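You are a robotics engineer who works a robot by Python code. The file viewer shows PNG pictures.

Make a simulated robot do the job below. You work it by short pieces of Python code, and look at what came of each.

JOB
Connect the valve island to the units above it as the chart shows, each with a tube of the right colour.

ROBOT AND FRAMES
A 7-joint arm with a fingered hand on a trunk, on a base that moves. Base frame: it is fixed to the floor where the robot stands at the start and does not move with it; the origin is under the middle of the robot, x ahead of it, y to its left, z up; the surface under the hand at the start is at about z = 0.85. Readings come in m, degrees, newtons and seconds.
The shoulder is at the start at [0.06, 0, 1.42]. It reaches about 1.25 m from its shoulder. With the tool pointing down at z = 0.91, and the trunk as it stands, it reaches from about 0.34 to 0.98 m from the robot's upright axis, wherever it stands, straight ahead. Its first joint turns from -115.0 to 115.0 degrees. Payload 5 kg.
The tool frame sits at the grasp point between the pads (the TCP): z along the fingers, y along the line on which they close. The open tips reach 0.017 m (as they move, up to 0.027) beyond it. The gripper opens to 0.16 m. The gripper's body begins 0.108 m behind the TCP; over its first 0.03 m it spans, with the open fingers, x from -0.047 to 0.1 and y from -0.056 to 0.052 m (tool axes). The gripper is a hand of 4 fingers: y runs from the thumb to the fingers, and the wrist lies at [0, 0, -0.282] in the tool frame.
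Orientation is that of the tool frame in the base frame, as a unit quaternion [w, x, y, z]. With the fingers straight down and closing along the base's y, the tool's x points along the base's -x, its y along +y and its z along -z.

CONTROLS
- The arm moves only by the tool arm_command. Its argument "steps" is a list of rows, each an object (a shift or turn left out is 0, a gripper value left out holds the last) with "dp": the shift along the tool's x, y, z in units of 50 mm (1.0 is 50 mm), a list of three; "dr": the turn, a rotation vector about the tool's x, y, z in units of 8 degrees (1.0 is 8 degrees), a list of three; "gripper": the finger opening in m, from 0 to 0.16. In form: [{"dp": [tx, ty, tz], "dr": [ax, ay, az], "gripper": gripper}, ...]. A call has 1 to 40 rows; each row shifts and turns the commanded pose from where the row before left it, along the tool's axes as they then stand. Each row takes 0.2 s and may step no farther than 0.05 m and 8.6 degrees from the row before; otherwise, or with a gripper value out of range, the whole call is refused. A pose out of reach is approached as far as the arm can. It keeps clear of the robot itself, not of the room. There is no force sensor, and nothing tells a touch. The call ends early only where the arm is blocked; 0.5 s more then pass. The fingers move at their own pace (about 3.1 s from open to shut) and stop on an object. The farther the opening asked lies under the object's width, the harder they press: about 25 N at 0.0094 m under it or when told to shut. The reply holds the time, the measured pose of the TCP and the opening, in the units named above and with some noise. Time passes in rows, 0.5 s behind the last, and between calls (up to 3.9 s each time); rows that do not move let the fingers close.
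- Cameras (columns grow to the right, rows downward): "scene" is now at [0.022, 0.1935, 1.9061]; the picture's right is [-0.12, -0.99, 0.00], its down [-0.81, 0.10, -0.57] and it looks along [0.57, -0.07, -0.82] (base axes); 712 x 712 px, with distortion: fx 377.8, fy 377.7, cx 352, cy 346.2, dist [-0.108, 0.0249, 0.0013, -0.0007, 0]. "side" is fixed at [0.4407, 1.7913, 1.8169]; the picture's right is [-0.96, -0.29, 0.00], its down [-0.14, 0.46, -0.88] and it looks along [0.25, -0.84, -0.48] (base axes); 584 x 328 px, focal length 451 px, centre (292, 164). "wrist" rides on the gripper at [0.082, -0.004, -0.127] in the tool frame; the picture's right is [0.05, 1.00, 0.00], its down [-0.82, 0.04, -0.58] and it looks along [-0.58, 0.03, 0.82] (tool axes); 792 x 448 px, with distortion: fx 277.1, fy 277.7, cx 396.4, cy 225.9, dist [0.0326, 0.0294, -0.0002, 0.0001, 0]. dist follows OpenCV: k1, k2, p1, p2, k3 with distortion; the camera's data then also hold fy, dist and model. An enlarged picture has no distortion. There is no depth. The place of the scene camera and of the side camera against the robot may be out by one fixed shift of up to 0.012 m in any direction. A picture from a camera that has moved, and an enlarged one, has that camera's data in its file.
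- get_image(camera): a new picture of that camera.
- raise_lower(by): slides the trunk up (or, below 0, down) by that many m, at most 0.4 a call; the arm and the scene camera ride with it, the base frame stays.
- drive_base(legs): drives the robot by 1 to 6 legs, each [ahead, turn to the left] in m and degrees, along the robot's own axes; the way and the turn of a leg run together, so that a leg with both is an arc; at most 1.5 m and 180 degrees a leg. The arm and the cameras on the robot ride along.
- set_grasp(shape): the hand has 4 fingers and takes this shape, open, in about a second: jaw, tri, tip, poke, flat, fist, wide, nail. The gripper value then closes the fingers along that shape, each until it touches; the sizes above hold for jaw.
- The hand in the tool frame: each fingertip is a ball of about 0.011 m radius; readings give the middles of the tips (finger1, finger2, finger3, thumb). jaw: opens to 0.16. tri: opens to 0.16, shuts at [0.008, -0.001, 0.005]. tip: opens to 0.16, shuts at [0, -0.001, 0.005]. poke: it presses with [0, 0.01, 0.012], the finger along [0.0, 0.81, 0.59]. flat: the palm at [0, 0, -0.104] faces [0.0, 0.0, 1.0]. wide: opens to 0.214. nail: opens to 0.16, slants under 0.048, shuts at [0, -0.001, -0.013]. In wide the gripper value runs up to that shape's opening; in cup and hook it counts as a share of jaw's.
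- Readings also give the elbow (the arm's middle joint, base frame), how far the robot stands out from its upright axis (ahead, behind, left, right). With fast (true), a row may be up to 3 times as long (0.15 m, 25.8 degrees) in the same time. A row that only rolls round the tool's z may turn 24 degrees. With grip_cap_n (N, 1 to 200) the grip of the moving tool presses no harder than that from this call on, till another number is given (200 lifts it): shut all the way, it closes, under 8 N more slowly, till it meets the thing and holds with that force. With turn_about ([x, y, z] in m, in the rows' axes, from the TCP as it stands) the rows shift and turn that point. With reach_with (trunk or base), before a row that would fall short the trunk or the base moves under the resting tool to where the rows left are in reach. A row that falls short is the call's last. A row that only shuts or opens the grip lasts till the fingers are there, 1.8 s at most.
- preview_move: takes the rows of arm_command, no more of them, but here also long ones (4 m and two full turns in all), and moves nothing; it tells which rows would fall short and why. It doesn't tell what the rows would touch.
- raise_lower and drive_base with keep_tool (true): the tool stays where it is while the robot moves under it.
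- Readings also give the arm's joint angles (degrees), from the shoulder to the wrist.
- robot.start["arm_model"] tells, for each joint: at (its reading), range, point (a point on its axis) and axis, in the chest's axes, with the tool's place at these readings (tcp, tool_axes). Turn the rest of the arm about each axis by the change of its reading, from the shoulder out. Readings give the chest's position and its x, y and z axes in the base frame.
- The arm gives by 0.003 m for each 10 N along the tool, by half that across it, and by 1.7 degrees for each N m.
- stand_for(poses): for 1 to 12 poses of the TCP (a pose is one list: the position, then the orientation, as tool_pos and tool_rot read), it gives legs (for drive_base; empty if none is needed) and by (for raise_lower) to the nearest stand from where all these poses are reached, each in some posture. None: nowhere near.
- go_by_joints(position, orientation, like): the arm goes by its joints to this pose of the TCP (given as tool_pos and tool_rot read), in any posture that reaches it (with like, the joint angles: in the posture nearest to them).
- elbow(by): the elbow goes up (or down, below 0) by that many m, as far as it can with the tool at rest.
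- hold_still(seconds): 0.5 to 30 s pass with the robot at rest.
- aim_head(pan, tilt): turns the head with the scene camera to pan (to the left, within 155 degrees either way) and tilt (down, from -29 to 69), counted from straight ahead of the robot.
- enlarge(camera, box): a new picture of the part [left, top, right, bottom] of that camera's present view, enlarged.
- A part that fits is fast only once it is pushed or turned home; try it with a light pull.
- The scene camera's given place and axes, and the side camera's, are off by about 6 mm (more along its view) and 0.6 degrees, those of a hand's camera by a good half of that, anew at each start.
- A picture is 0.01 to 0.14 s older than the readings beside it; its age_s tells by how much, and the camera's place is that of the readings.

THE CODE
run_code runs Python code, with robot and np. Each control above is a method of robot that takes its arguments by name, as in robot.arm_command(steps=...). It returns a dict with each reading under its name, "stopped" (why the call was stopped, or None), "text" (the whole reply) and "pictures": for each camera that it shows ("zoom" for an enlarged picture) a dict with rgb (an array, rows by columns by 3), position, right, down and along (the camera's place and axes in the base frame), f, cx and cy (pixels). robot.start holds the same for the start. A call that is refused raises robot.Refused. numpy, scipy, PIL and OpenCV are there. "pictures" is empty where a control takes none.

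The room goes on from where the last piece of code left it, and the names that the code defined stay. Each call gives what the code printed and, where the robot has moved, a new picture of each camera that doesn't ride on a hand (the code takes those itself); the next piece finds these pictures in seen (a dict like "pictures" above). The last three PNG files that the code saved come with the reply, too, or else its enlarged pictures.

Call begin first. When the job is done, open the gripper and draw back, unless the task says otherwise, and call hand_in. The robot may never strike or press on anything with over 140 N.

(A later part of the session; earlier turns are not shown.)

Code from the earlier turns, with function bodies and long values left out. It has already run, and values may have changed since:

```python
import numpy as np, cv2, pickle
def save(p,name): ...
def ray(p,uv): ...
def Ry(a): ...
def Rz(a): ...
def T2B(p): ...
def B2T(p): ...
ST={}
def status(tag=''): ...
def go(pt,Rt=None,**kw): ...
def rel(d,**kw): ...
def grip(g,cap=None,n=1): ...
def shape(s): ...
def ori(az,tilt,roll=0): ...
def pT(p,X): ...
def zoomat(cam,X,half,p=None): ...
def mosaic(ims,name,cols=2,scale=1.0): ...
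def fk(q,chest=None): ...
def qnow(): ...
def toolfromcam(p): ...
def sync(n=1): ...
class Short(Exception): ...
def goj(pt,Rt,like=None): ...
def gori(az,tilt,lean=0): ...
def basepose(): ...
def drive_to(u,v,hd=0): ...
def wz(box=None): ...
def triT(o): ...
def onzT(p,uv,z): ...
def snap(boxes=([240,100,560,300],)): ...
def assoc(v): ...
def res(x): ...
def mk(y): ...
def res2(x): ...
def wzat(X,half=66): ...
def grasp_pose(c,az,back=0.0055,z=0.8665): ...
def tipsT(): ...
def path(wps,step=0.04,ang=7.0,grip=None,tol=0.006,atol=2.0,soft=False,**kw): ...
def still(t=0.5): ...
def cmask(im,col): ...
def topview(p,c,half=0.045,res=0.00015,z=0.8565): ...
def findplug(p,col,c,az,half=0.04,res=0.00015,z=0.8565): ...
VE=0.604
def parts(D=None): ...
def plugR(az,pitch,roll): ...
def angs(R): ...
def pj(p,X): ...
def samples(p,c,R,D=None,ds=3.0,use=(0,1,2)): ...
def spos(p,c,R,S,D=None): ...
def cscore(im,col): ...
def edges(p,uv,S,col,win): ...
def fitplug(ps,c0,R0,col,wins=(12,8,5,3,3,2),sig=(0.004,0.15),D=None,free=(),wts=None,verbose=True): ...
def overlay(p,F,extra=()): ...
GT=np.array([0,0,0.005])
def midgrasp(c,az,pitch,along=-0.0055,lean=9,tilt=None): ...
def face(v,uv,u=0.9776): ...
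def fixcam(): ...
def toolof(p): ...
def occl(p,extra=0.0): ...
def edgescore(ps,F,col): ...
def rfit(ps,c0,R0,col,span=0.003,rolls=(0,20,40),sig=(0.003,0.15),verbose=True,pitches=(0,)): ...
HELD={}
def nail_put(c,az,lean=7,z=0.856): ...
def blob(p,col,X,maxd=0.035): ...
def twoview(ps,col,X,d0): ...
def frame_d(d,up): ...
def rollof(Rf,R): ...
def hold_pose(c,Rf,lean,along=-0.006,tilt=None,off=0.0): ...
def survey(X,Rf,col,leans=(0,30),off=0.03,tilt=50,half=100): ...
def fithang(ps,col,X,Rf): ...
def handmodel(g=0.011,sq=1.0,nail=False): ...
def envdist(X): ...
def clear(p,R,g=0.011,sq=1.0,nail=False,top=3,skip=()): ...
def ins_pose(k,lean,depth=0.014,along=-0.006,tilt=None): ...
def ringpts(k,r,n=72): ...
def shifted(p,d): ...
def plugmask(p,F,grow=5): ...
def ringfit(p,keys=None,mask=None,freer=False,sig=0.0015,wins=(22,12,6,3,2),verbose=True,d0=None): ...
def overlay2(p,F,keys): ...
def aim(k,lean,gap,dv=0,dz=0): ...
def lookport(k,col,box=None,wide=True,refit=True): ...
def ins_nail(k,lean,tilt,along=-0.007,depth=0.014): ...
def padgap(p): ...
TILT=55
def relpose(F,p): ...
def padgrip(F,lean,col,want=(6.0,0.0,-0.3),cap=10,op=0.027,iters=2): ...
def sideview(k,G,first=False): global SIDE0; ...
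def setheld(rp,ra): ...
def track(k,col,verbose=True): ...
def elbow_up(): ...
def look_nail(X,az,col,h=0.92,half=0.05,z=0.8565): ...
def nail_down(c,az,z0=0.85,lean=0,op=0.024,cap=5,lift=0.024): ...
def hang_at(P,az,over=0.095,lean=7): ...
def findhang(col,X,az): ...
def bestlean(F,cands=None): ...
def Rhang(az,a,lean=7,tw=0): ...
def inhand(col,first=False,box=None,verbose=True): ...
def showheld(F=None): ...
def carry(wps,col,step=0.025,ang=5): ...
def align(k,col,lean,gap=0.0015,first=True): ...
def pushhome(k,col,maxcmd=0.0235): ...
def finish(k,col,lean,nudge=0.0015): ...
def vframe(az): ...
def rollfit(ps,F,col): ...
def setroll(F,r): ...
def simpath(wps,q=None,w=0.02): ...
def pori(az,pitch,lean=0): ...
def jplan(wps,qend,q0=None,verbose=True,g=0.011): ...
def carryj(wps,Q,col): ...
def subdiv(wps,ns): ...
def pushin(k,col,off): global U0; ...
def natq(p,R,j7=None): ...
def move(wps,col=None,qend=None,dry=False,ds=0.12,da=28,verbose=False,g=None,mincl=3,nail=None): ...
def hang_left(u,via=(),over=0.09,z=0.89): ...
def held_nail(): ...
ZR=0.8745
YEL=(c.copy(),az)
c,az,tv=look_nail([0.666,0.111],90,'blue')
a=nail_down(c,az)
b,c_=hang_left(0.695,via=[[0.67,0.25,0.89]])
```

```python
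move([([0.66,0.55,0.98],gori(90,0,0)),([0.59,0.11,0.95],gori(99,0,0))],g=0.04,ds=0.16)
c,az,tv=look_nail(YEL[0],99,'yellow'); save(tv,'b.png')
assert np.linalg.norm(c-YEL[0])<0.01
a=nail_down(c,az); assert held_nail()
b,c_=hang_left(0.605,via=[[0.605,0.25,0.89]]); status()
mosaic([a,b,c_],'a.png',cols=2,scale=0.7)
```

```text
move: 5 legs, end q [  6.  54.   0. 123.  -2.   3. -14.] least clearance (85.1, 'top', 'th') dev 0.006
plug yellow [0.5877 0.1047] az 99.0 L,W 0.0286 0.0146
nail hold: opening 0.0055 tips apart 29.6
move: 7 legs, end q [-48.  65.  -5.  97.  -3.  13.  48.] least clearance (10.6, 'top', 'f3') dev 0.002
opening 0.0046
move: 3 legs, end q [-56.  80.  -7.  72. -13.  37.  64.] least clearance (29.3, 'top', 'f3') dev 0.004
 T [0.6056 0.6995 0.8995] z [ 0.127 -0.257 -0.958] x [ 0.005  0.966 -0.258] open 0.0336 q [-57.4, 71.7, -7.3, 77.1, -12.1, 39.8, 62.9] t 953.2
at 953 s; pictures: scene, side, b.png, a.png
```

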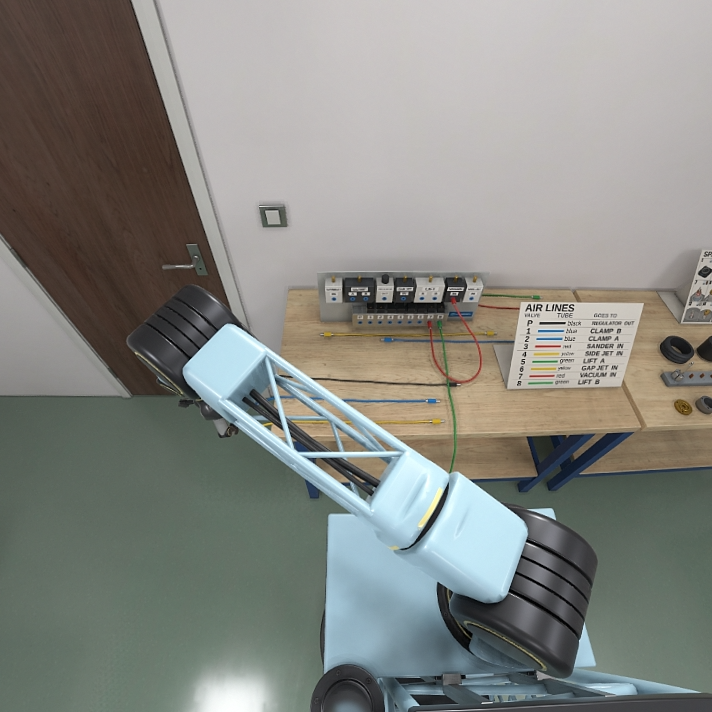

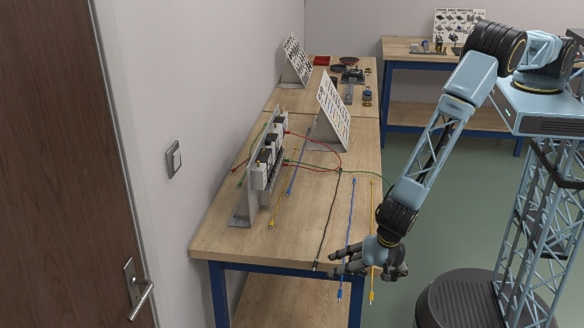

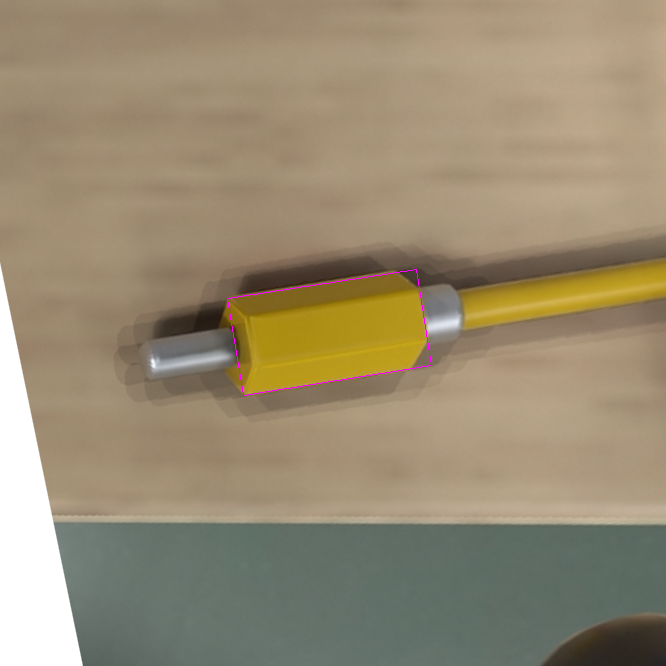

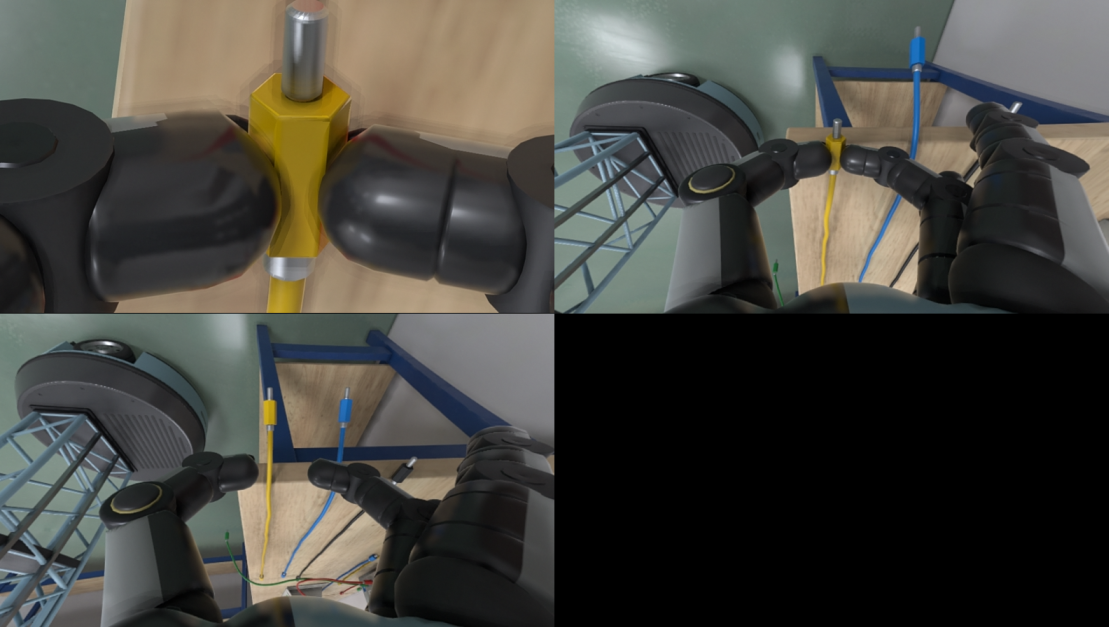

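```python
move([([0.64,0.55,1.05],gori(80,0,0)),([0.70,0.36,1.05],gori(0,25,0))],g=0.04,ds=0.16)
shape('tip'); drive_to(0.14,0.28,0); status()
move([([0.86,0.33,0.98],gori(0,35,0))],g=0.16); still()
w=wz(); save(w,'a.png'); tv=topview(w,[0.92,0.33],half=0.17,res=0.0004,z=0.855); save(tv,'b.png')
c1,a1,t1=findplug(wzat([0.952,0.45,0.8565],125),'yellow',[0.952,0.45],90); c2,a2,t2=findplug(wzat([0.932,0.22,0.8565],125),'blue',[0.932,0.22],90)
mosaic([t1,t2],'c.png')
```

```text
move: 5 legs, end q [-30.  45.  -9. 124.  19. -12.  95.] least clearance (98.8, 'top', 'thm') dev 0.003
(array([0.1402, 0.284 , 1.4228]), np.float64(-0.021942689134582482))
 T [0.7992 0.4831 1.0491] z [ 0.423  0.003 -0.906] x [0.906 0.013 0.423] open 0.1602 q [-29.9, 45.0, -8.5, 123.3, 20.9, -11.5, 92.9] t 967.9
move: 2 legs, end q [ -6.  56.  -0. 122.   5. -32.  90.] least clearance (89.6, 'units', 'f1') dev 0.002
plug yellow [0.9544 0.4374] az 90.0 L,W 0.027 0.0147
plug blue [0.9259 0.2178] az 87.9 L,W 0.0286 0.0138
at 972 s; pictures: scene, side, a.png, b.png, c.png
```

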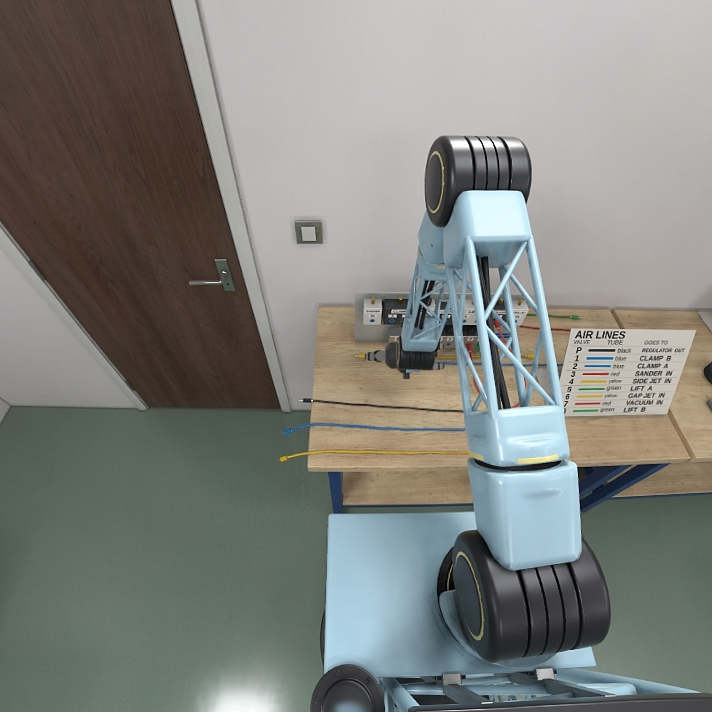

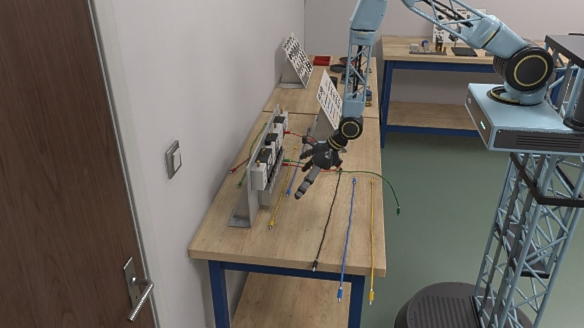

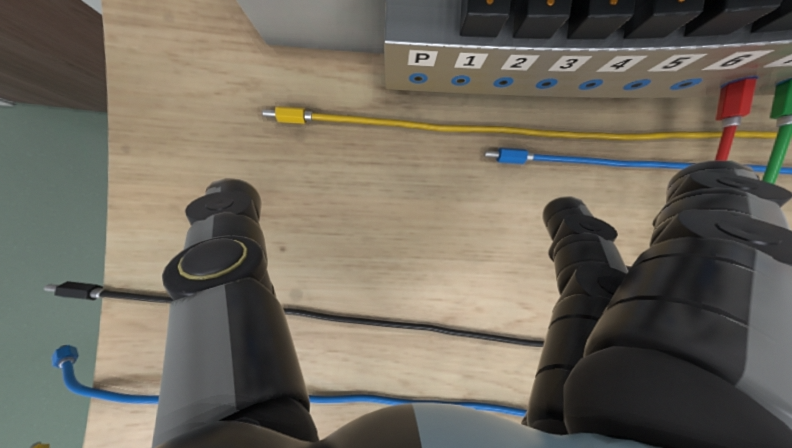

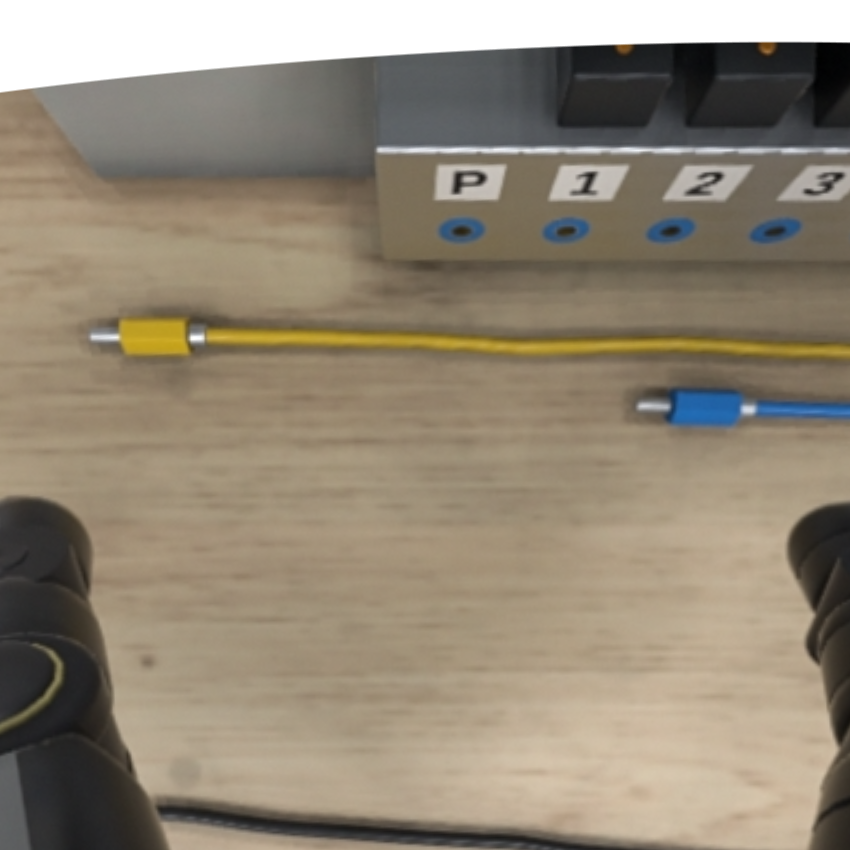

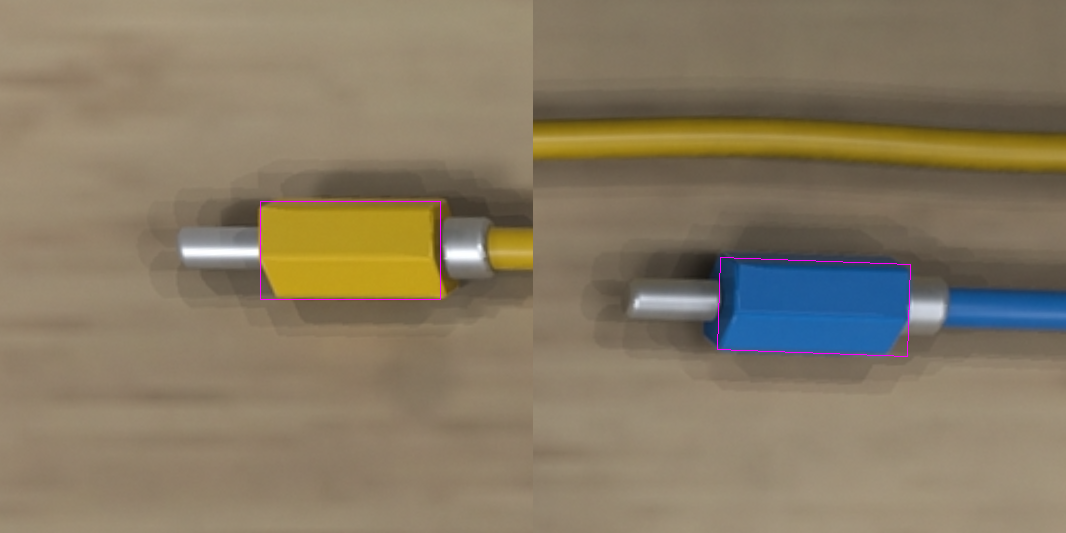

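```python
r=ringfit(wzat([0.977,0.25,0.894],150))
grip(0.008,cap=5,n=2)
for nm,p,R in (('blue',[0.937,0.219,0.872],gori(0,30,0)),('blue',[0.937,0.219,0.872],gori(-8,30,3)),('yel',[0.969,0.437,0.871],gori(-20,38,3)),('yel',[0.969,0.437,0.871],gori(-25,35,3))):
    print(nm,clear(p,R,0.008,0.0,top=4))
```

```text
rings ['P', '1', '2', '3', '4', '5'] shift mm [ 0.31 -0.26  0.93] n 428 inl 428 rms 0.48 
blue [(1.9, 'top', 'f2n'), (9.6, 'plug7', 'f1'), (10.1, 'island', 'f1'), (12.8, 'units', 'cam')]
blue [(0.8, 'top', 'thn'), (11.2, 'units', 'cam'), (14.7, 'plug7', 'f1'), (23.2, 'island', 'th')]
yel [(0.8, 'top', 'thn'), (2.6, 'units', 'cam'), (25.2, 'island', 'f1'), (33.1, 'plate', 'thn')]
yel [(-5.5, 'units', 'cam'), (0.4, 'top', 'thn'), (32.5, 'foot', 'thn'), (32.5, 'plate', 'thn')]
at 975 s; pictures: scene, side, 1309_zoom.png
```

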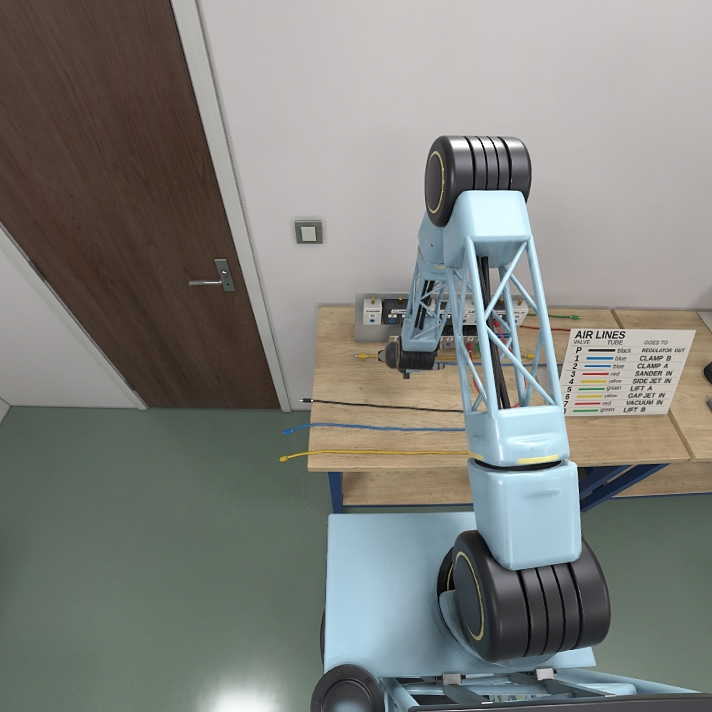

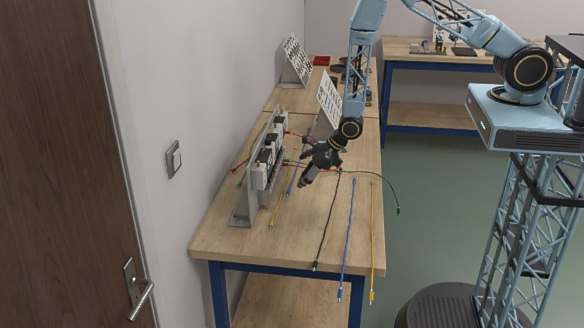

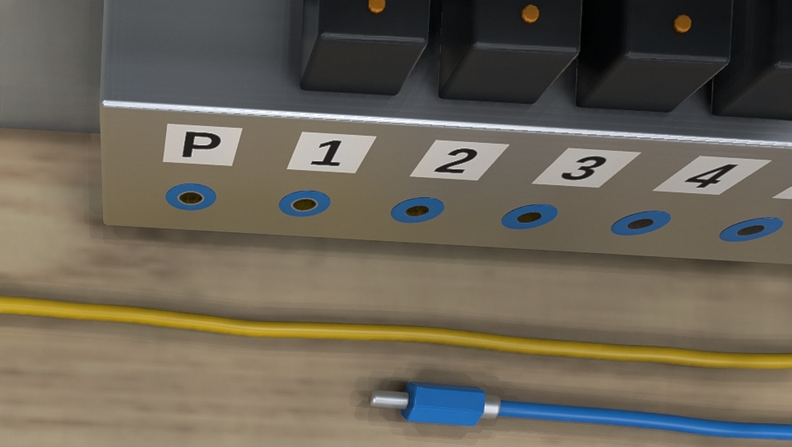

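```python
R=gori(-6,32,1)
go([0.925,0.222,0.915],R,step=0.02); go([0.937,0.220,0.89],None,step=0.008); go([0.937,0.220,0.8725],None,step=0.004,soft=True); a=wz([246,120,546,290])
go([0.855,0.218,0.8725],gori(-15,30,1),step=0.006,soft=True); b=wz([246,120,546,290]); rel([0.006,0,0.004],step=0.004,soft=True); rel([0,0.01,0.06],step=0.015)
R=gori(-18,42,2); print(clear([0.968,0.44,0.8705],R,0.008,0.0))
go([0.93,0.44,0.92],R,step=0.03); go([0.968,0.44,0.892],None,step=0.01); go([0.968,0.44,0.8705],None,step=0.004,soft=True); c_=wz([246,120,546,290])
go([0.89,0.436,0.8705],None,step=0.006,soft=True); d_=wz([246,120,546,290]); rel([0.006,0,0.004],step=0.004,soft=True); rel([0,0,0.04],step=0.015); go([0.85,0.33,0.99],gori(0,30,0),grip=0.1); still()
mosaic([a,b,c_,d_],'a.png',scale=0.6); w=wz(); save(w,'b.png')
```

```text
[(1.4, 'top', 'thn'), (14.9, 'units', 'cam'), (24.2, 'island', 'f1')]
at 997 s; pictures: scene, side, a.png, b.png
```

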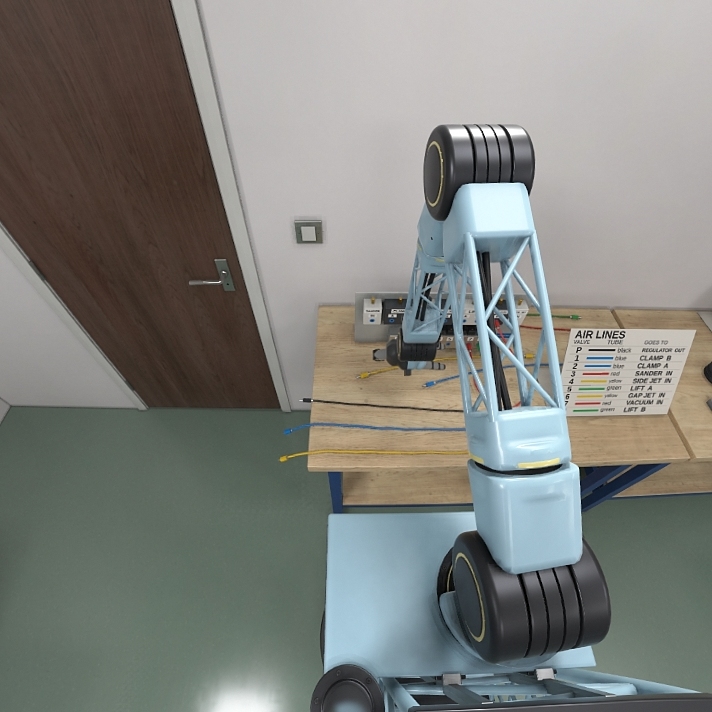

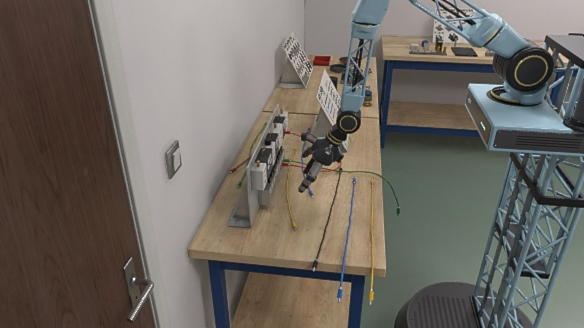

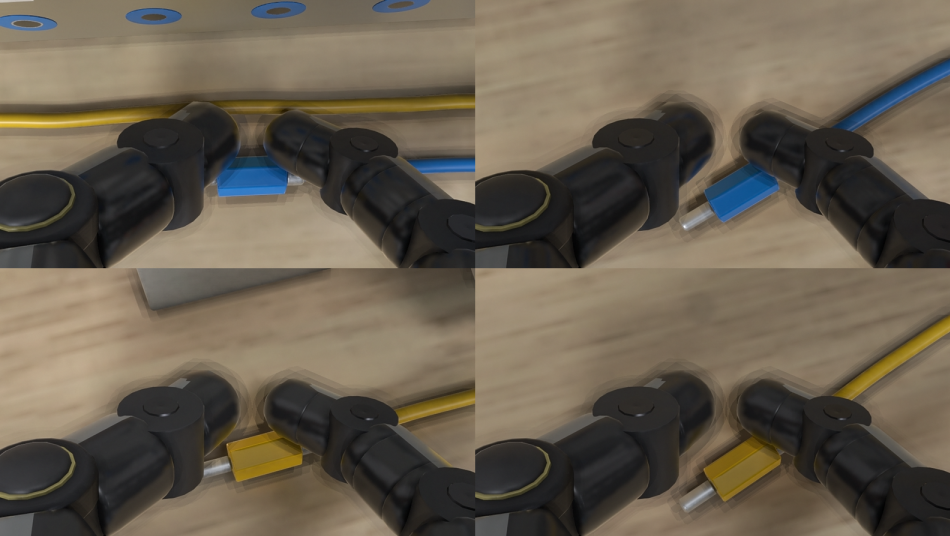

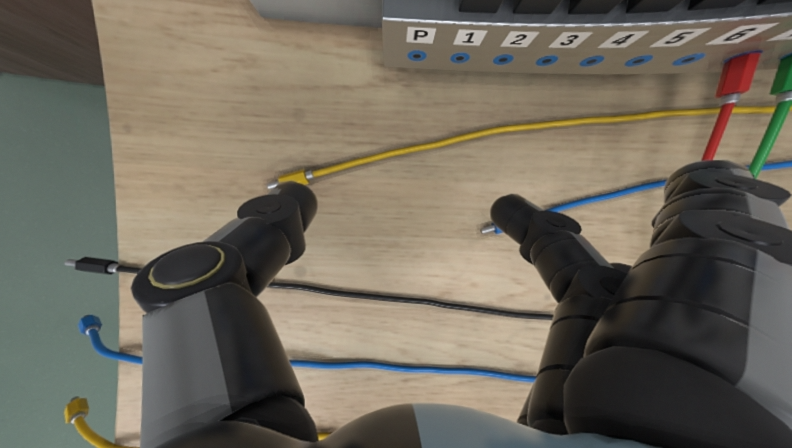

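```python
c2,a2,t2=findplug(wz(),'blue',[0.84,0.21],105)
move([([0.84,0.45,0.98],gori(110,0,0))],g=0.1); shape('nail')
c,az,tv=look_nail([0.87,0.44],110,'yellow'); save(tv,'b.png')
print(clear([c[0],c[1],0.8503],gori(az,0,0),0.024,0,True,skip=('top',)))
a=nail_down(c,az); assert held_nail()
move([([0.89,0.52,0.885],gori(95,0,7)),([0.95,0.59,0.89],gori(80,0,7))],ds=0.08); b=wz()
R=gori(88,0,7); move([([0.965,VE+0.094,0.862],R),([0.965,VE+0.085,0.82],Rz(90)@Ry(5)@Rz(-90)@R)],ds=0.05)
grip(0.012); grip(0.036); rel([0,0.0,0.08],step=0.012,soft=True); still(1.0); status()
mosaic([a,b,wz()],'a.png',cols=2,scale=0.7)
```

```text
move: 5 legs, end q [-14.  56.   1. 101.  -2.  24.  -3.] least clearance (-3.1, 'units', 'f3') dev 0.003
Traceback (most recent call last):
  File "code127", line 2, in <module>
    move([([0.84,0.45,0.98],gori(110,0,0))],g=0.1); shape('nail')
    ~~~~^^^^^^^^^^^^^^^^^^^^^^^^^^^^^^^^^^^^^^^^^^
Short
at 997 s; pictures: none, as the robot has not moved
```

```python
move([([0.78,0.42,0.98],gori(110,0,0)),([0.84,0.47,0.93],gori(110,0,0))],g=0.1); shape('nail')
print(clear([0.87,0.44,0.92],gori(110,0,0),0.07,0,True))
c,az,tv=look_nail([0.87,0.44],110,'yellow'); save(tv,'b.png')
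print(clear([c[0],c[1],0.8503],gori(az,0,0),0.024,0,True,skip=('top',)))
a=nail_down(c,az); assert held_nail()
move([([0.89,0.52,0.885],gori(95,0,7)),([0.95,0.59,0.89],gori(80,0,7))],ds=0.08); b=wz()
R=gori(88,0,7); move([([0.965,VE+0.094,0.862],R),([0.965,VE+0.085,0.82],Rz(90)@Ry(5)@Rz(-90)@R)],ds=0.05)
grip(0.012); grip(0.036); rel([0,0.0,0.08],step=0.012,soft=True); still(1.0); status()
mosaic([a,b,wz()],'a.png',cols=2,scale=0.7)
```

```text
move: 6 legs, end q [-16.  61.   1.  97.  -2.  21.  -2.] least clearance (35.1, 'units', 'f3p') dev 0.003
[(8.7, 'units', 'f3p'), (15.5, 'plate', 'f3'), (67.3, 'brass', 'palm')]
plug yellow [0.8744 0.4318] az 108.1 L,W 0.0288 0.0146
[(10.7, 'plate', 'f3'), (12.5, 'foot', 'f3'), (40.8, 'apron', 'th')]
nail hold: opening 0.0065 tips apart 28.4
move: 4 legs, end q [-25.  73.  -3.  73.  -3.  28.  37.] least clearance (11.2, 'top', 'f1') dev 0.001
move: 4 legs, end q [-32.  87.  -3.  50.  -8.  40.  39.] least clearance (20.9, 'top', 'f3') dev 0.001
 T [0.9656 0.6893 0.8999] z [ 0.119 -0.093 -0.989] x [ 0.036  0.995 -0.089] open 0.0356 q [-32.7, 78.8, -4.5, 57.2, -5.7, 41.1, 38.0] t 1029.3
at 1029 s; pictures: scene, side, b.png, a.png
```

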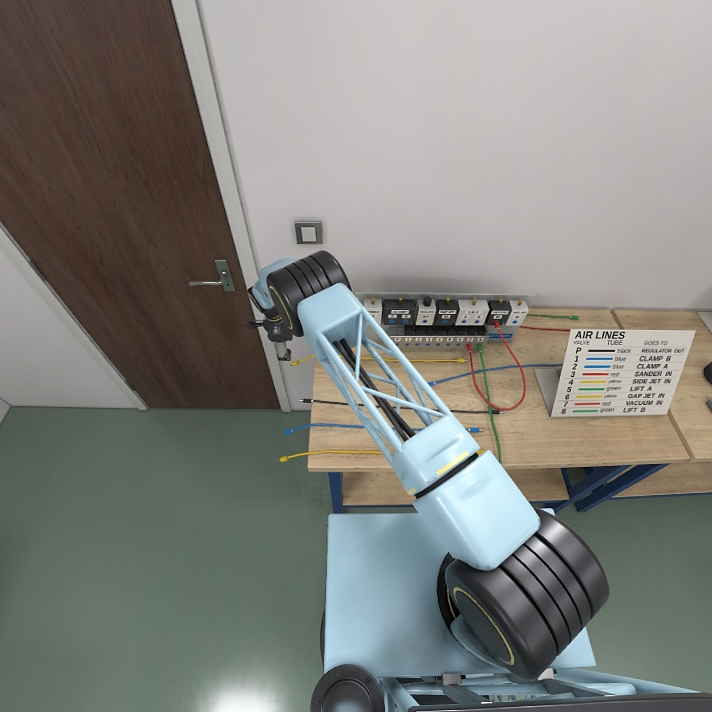

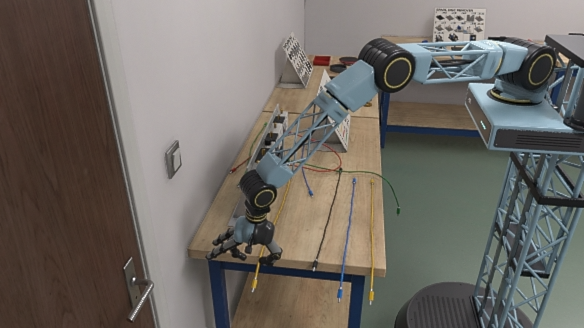

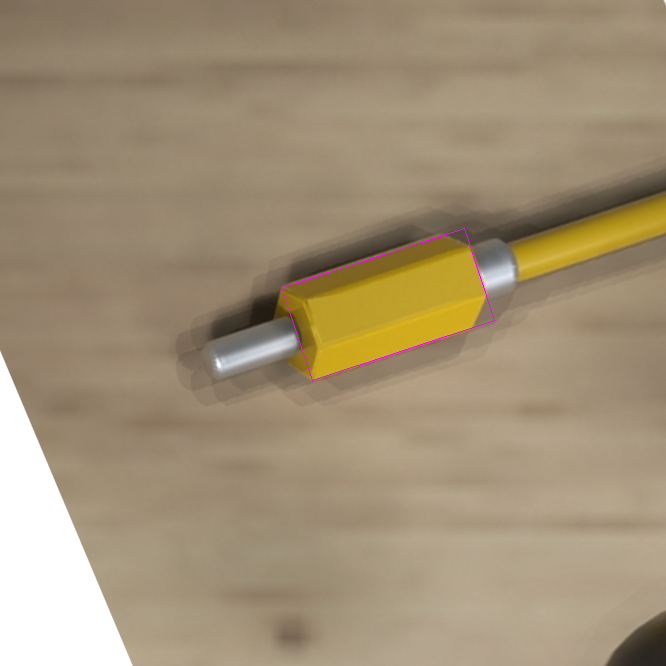

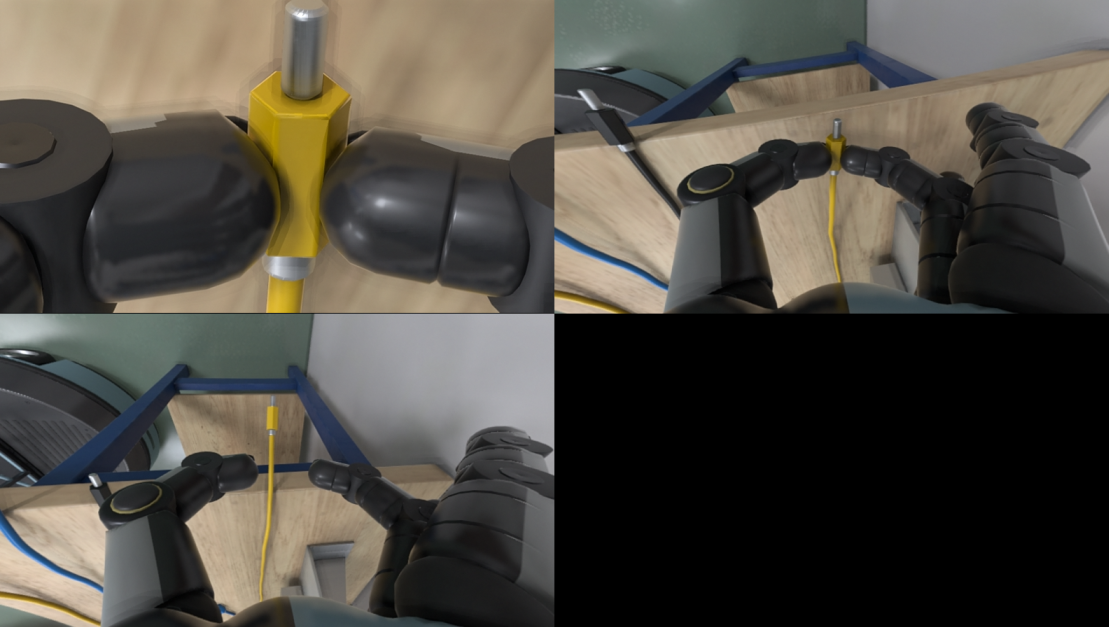

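```python
move([([0.84,0.62,0.96],gori(90,0,0)),([0.80,0.22,0.93],gori(105,0,0))],g=0.04,ds=0.16); grip(0.07); still()
c,az,tv=findplug(wzat([0.84,0.21,0.8565],125),'blue',[0.84,0.21],105,half=0.05); save(tv,'b.png')
for d in (0,8,15):
    print([clear([c[0],c[1],z],gori(az+d,0,0),0.024,0,True,skip=('top','apron'),top=1) for z in (0.8503,0.88,0.9)])
```

```text
move: 4 legs, end q [  6.  59.   1. 107.  -2.  14. -19.] least clearance (25.7, 'units', 'f3') dev 0.008
plug blue [0.8372 0.2146] az 108.6 L,W 0.0291 0.013
[[(0.5, 'island', 'f3')], [(0.3, 'island', 'f3')], [(0.3, 'island', 'f3')]]
[[(3.3, 'island', 'f3')], [(3.2, 'island', 'f3')], [(3.2, 'island', 'f3')]]
[[(7.8, 'island', 'f3')], [(7.7, 'island', 'f3')], [(7.7, 'island', 'f3')]]
at 1038 s; pictures: scene, side, b.png
```

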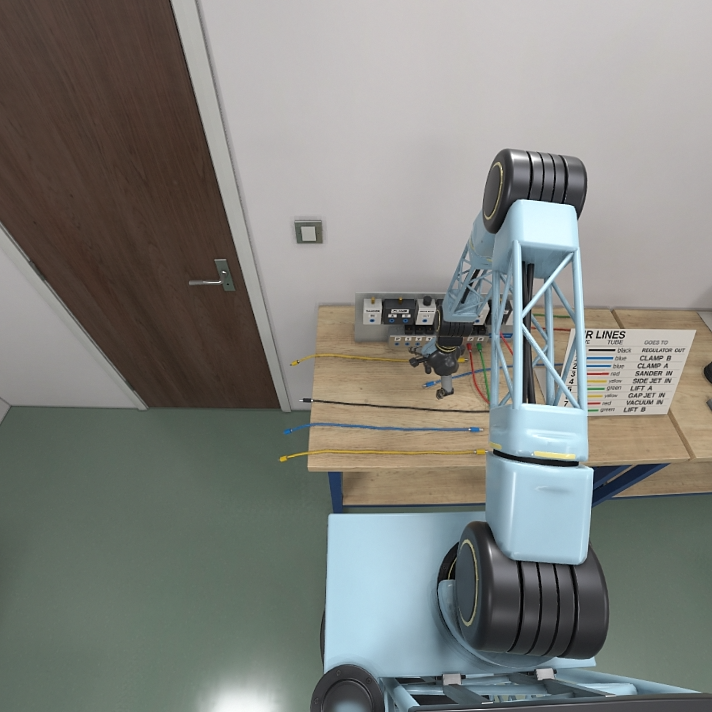

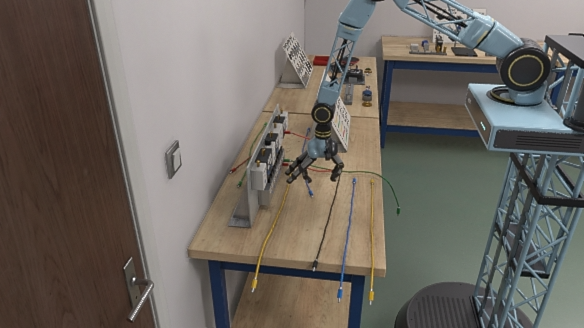

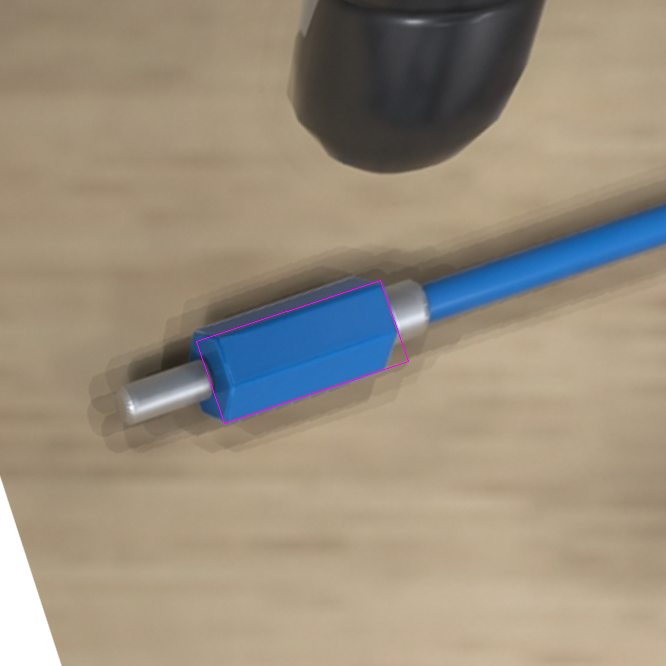

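```python
az2=az+7; c2=c+np.array([0.0006,0])+(Rz(az2)@[0,0.008,0])[:2]
print(c2,clear([c2[0],c2[1],0.8503],gori(az2,0,0),0.04,0,True,skip=('top','apron'),top=2))
go([0.80,0.215,0.885],gori(az2,0,0),grip=0.04,step=0.015)
a=nail_down(c2,az2,op=0.040); save(a,'b.png'); assert held_nail()
move([([0.80,0.28,0.89],gori(100,0,7)),([0.82,0.45,0.89],gori(85,0,7)),([0.86,0.60,0.89],gori(85,0,7))],ds=0.09); b=wz()
R=gori(88,0,7); move([([0.865,VE+0.094,0.862],R),([0.865,VE+0.085,0.825],Rz(90)@Ry(5)@Rz(-90)@gori(88,0,14))],ds=0.05)
grip(0.012); grip(0.036); rel([0,0.0,0.08],step=0.012,soft=True); still(1.0); status()
mosaic([a,b,wz()],'a.png',cols=2,scale=0.7)
```

```text
[0.8306 0.2112] [(9.4, 'island', 'f3'), (50.1, 'sol', 'f3p')]
nail hold: opening 0.0039 tips apart 28.4
move: 5 legs, end q [-29.  68.  -3.  88.  -2.  18.  36.] least clearance (12.6, 'top', 'f1') dev 0.002
move: 4 legs, end q [-42.  78. -10.  77. -12.  19.  53.] least clearance (23.0, 'top', 'f3') dev 0.003
 T [0.865  0.6894 0.9041] z [ 0.241 -0.093 -0.966] x [ 0.037  0.996 -0.086] open 0.0339 q [-43.0, 69.7, -10.7, 82.8, -8.7, 20.6, 49.4] t 1063.3
at 1063 s; pictures: scene, side, b.png, a.png
```

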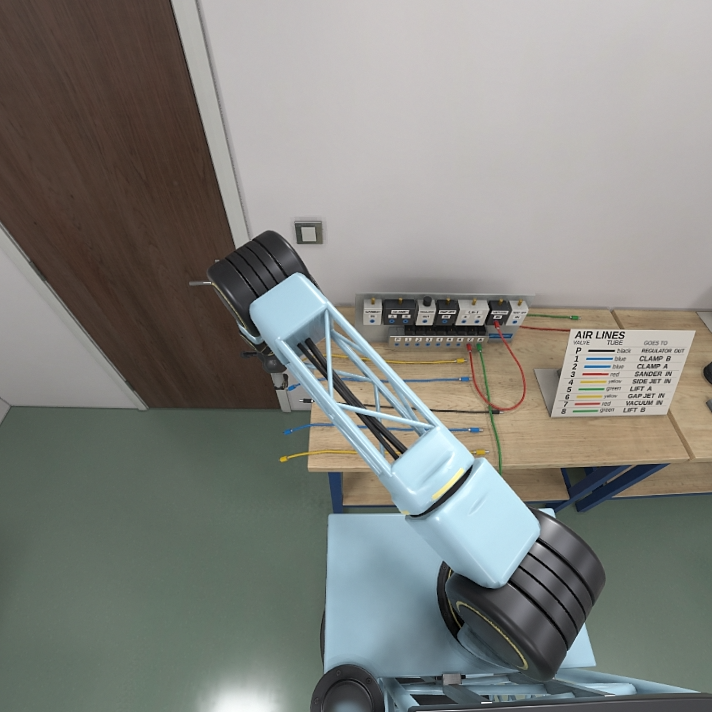

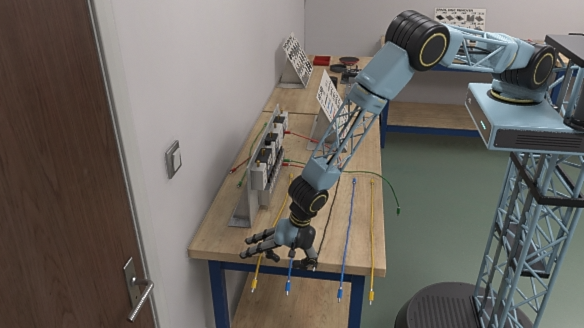

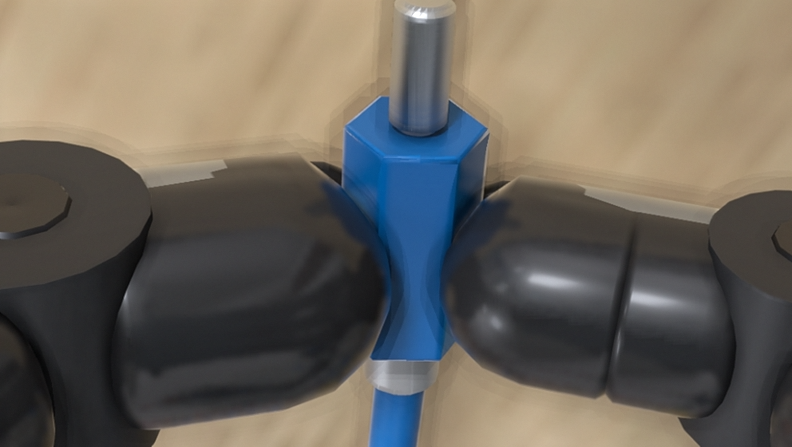

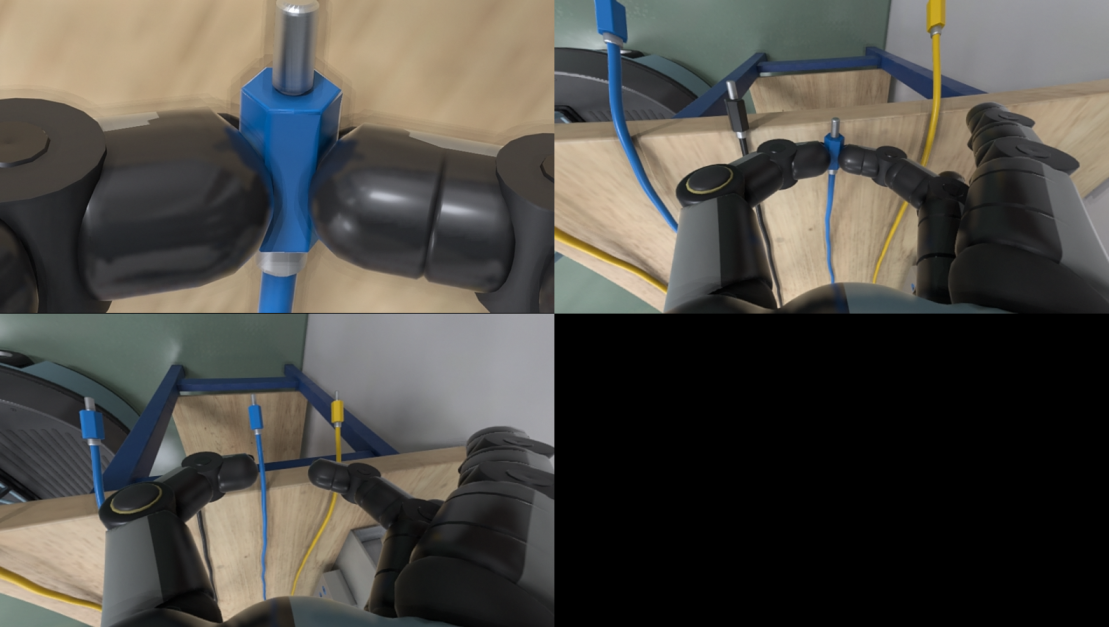

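```python
src='''
def see_left(col,u,leans=(35,5),X=None):
    X=np.array([u,0.679,0.795]) if X is None else np.array(X); Rf=plugR(88,-42,0)
    p,R=hold_pose(X,Rf,20,off=0.07,tilt=50)
    move([(p+[0,0,0.04],R)],g=0.075); go(p,R,grip=0.075,step=0.02); still(); w=occl(wzat(X,140),0.002); b=blob(w,col,X,0.04)
    if b is None: save(w,'a.png'); print('not found'); raise Short()
    o,d=ray(w,b[0]); X=B2T(o+d*((T2B(X)-o)@d)); print('first guess',X)
    ps=survey(X,Rf,col,leans=leans); F=fithang(ps,col,X,Rf); r,pk=rollfit(ps,F,col)
    if pk>3: setroll(F,r)
    mosaic([overlay(p,F) for p in ps],'a.png',cols=1); return F,ps
'''
open('lib15.py','a').write(src); exec(src)
rel([0,0,0.06]); shape('tip'); grip(0.075)
F,ps=see_left('yellow',0.962); l,cl=bestlean(F); status()
```

```text
move: 1 legs, end q [-29.  74.   2.  73.  -2.  17.  18.] least clearance (92.7, 'top', 'thp') dev 0.009
first guess [0.9671 0.6774 0.7982]
twoview c [0.9661 0.6776 0.7974] [0.0004, 0.0004] d [ 0.0892  0.7727 -0.6285]
hang c [0.9658 0.6767 0.7984] az,pitch [ 83.1 -39.4] roll 26.8 n 372 330 [(20, 0.32), (20, 0.32), (27, 0.33), (27, 0.33)]
roll by inner edges 24.0 (outline 27) peak/median 12.3
lean (6.0, 0, (11.5, 'top', 'f3p'))
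 T [0.9639 0.6926 0.8303] z [ 0.061  0.142 -0.988] x [-0.034  0.99   0.14 ] open 0.0757 q [-24.2, 84.3, 4.4, 55.3, 3.0, 33.9, 20.2] t 1074.5
at 1075 s; pictures: scene, side, a.png
```

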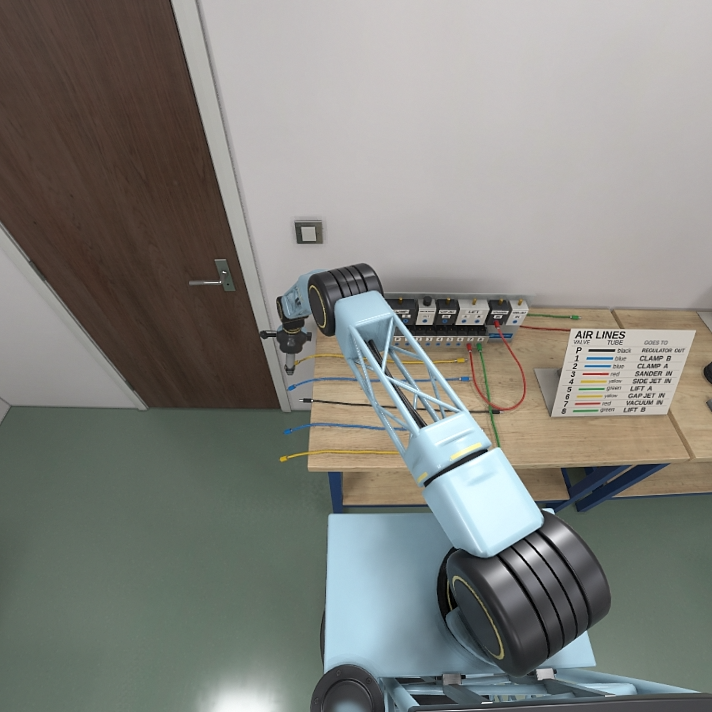

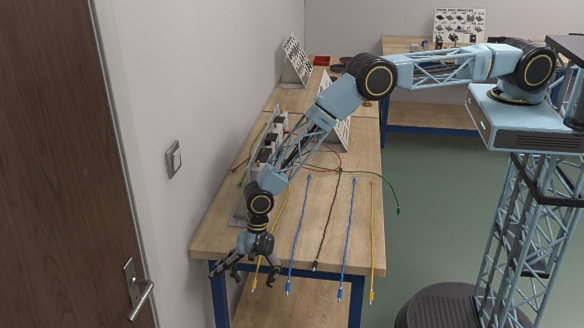

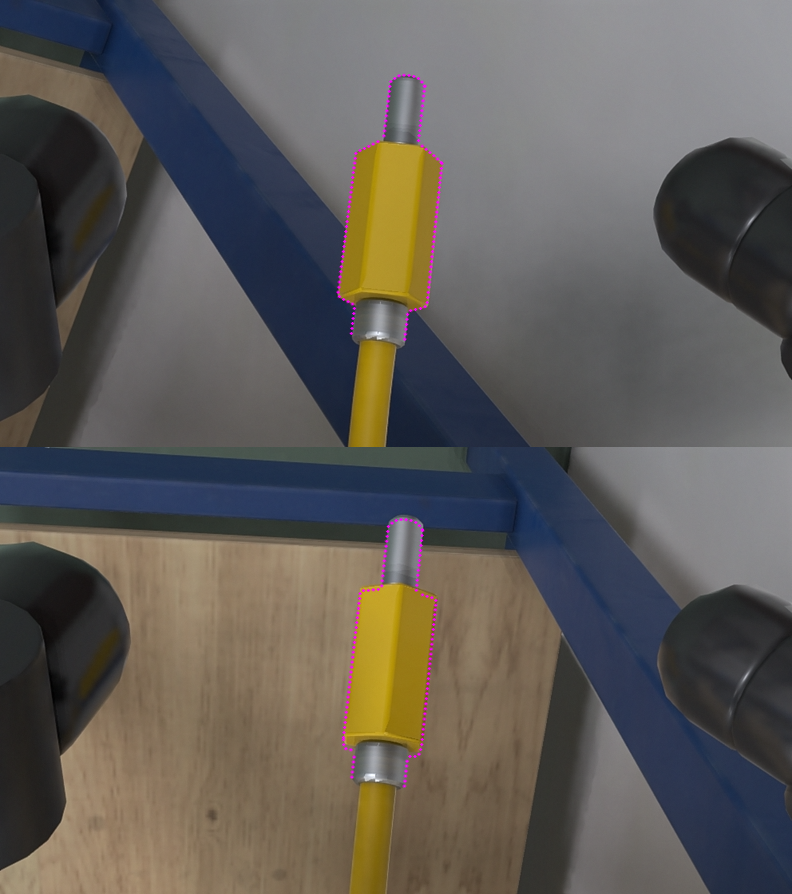

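```python
col='yellow'; k='6'
ims=padgrip(F,l,col,cap=12); status()
rp=ori(0,TILT,0)@(HELD['c']-GT)*1000; assert abs(rp[2])<2 and ST['r']['opening']>0.006
ims+=move([([0.95,0.68,0.90],pori(85,-20,25)),([0.84,0.58,1.10],pori(70,0,60))],col)
mosaic(ims,'a.png',scale=0.6); status()
```

```text
open pinch: plug at [ 7.6 -0.4  2.1] [  0.   -0.3 -28. ] two-view [6.2 0.  2. ] score 0.31
open pinch: plug at [ 6.1 -0.1 -0.2] [  0.   -0.4 -28.3] two-view [ 5.3  1.1 -0.8] score 0.31
held (along,left,up) [5.4 0.3 0.8] yaw,pitch,roll [  1.9  -1.1 -26.1] open 0.0106 sc 0.28 168/196
 T [0.9655 0.6734 0.8077] z [ 0.123  0.258 -0.958] x [-0.017  0.966  0.258] open 0.0106 q [-17.9, 84.3, 10.4, 61.9, 4.3, 22.4, 14.1] t 1080.4
move: 7 legs, end q [-15.  59.   2. 127. -22. -78.  22.] least clearance (1.5, 'top', 'f3p') dev 0.036
Traceback (most recent call last):
  File "code132", line 4, in <module>
    ims+=move([([0.95,0.68,0.90],pori(85,-20,25)),([0.84,0.58,1.10],pori(70,0,60))],col)
         ~~~~^^^^^^^^^^^^^^^^^^^^^^^^^^^^^^^^^^^^^^^^^^^^^^^^^^^^^^^^^^^^^^^^^^^^^^^^^^^
Short
at 1080 s; pictures: scene, side, 1421_zoom.png, 1424_zoom.png, 1426_zoom.png
```

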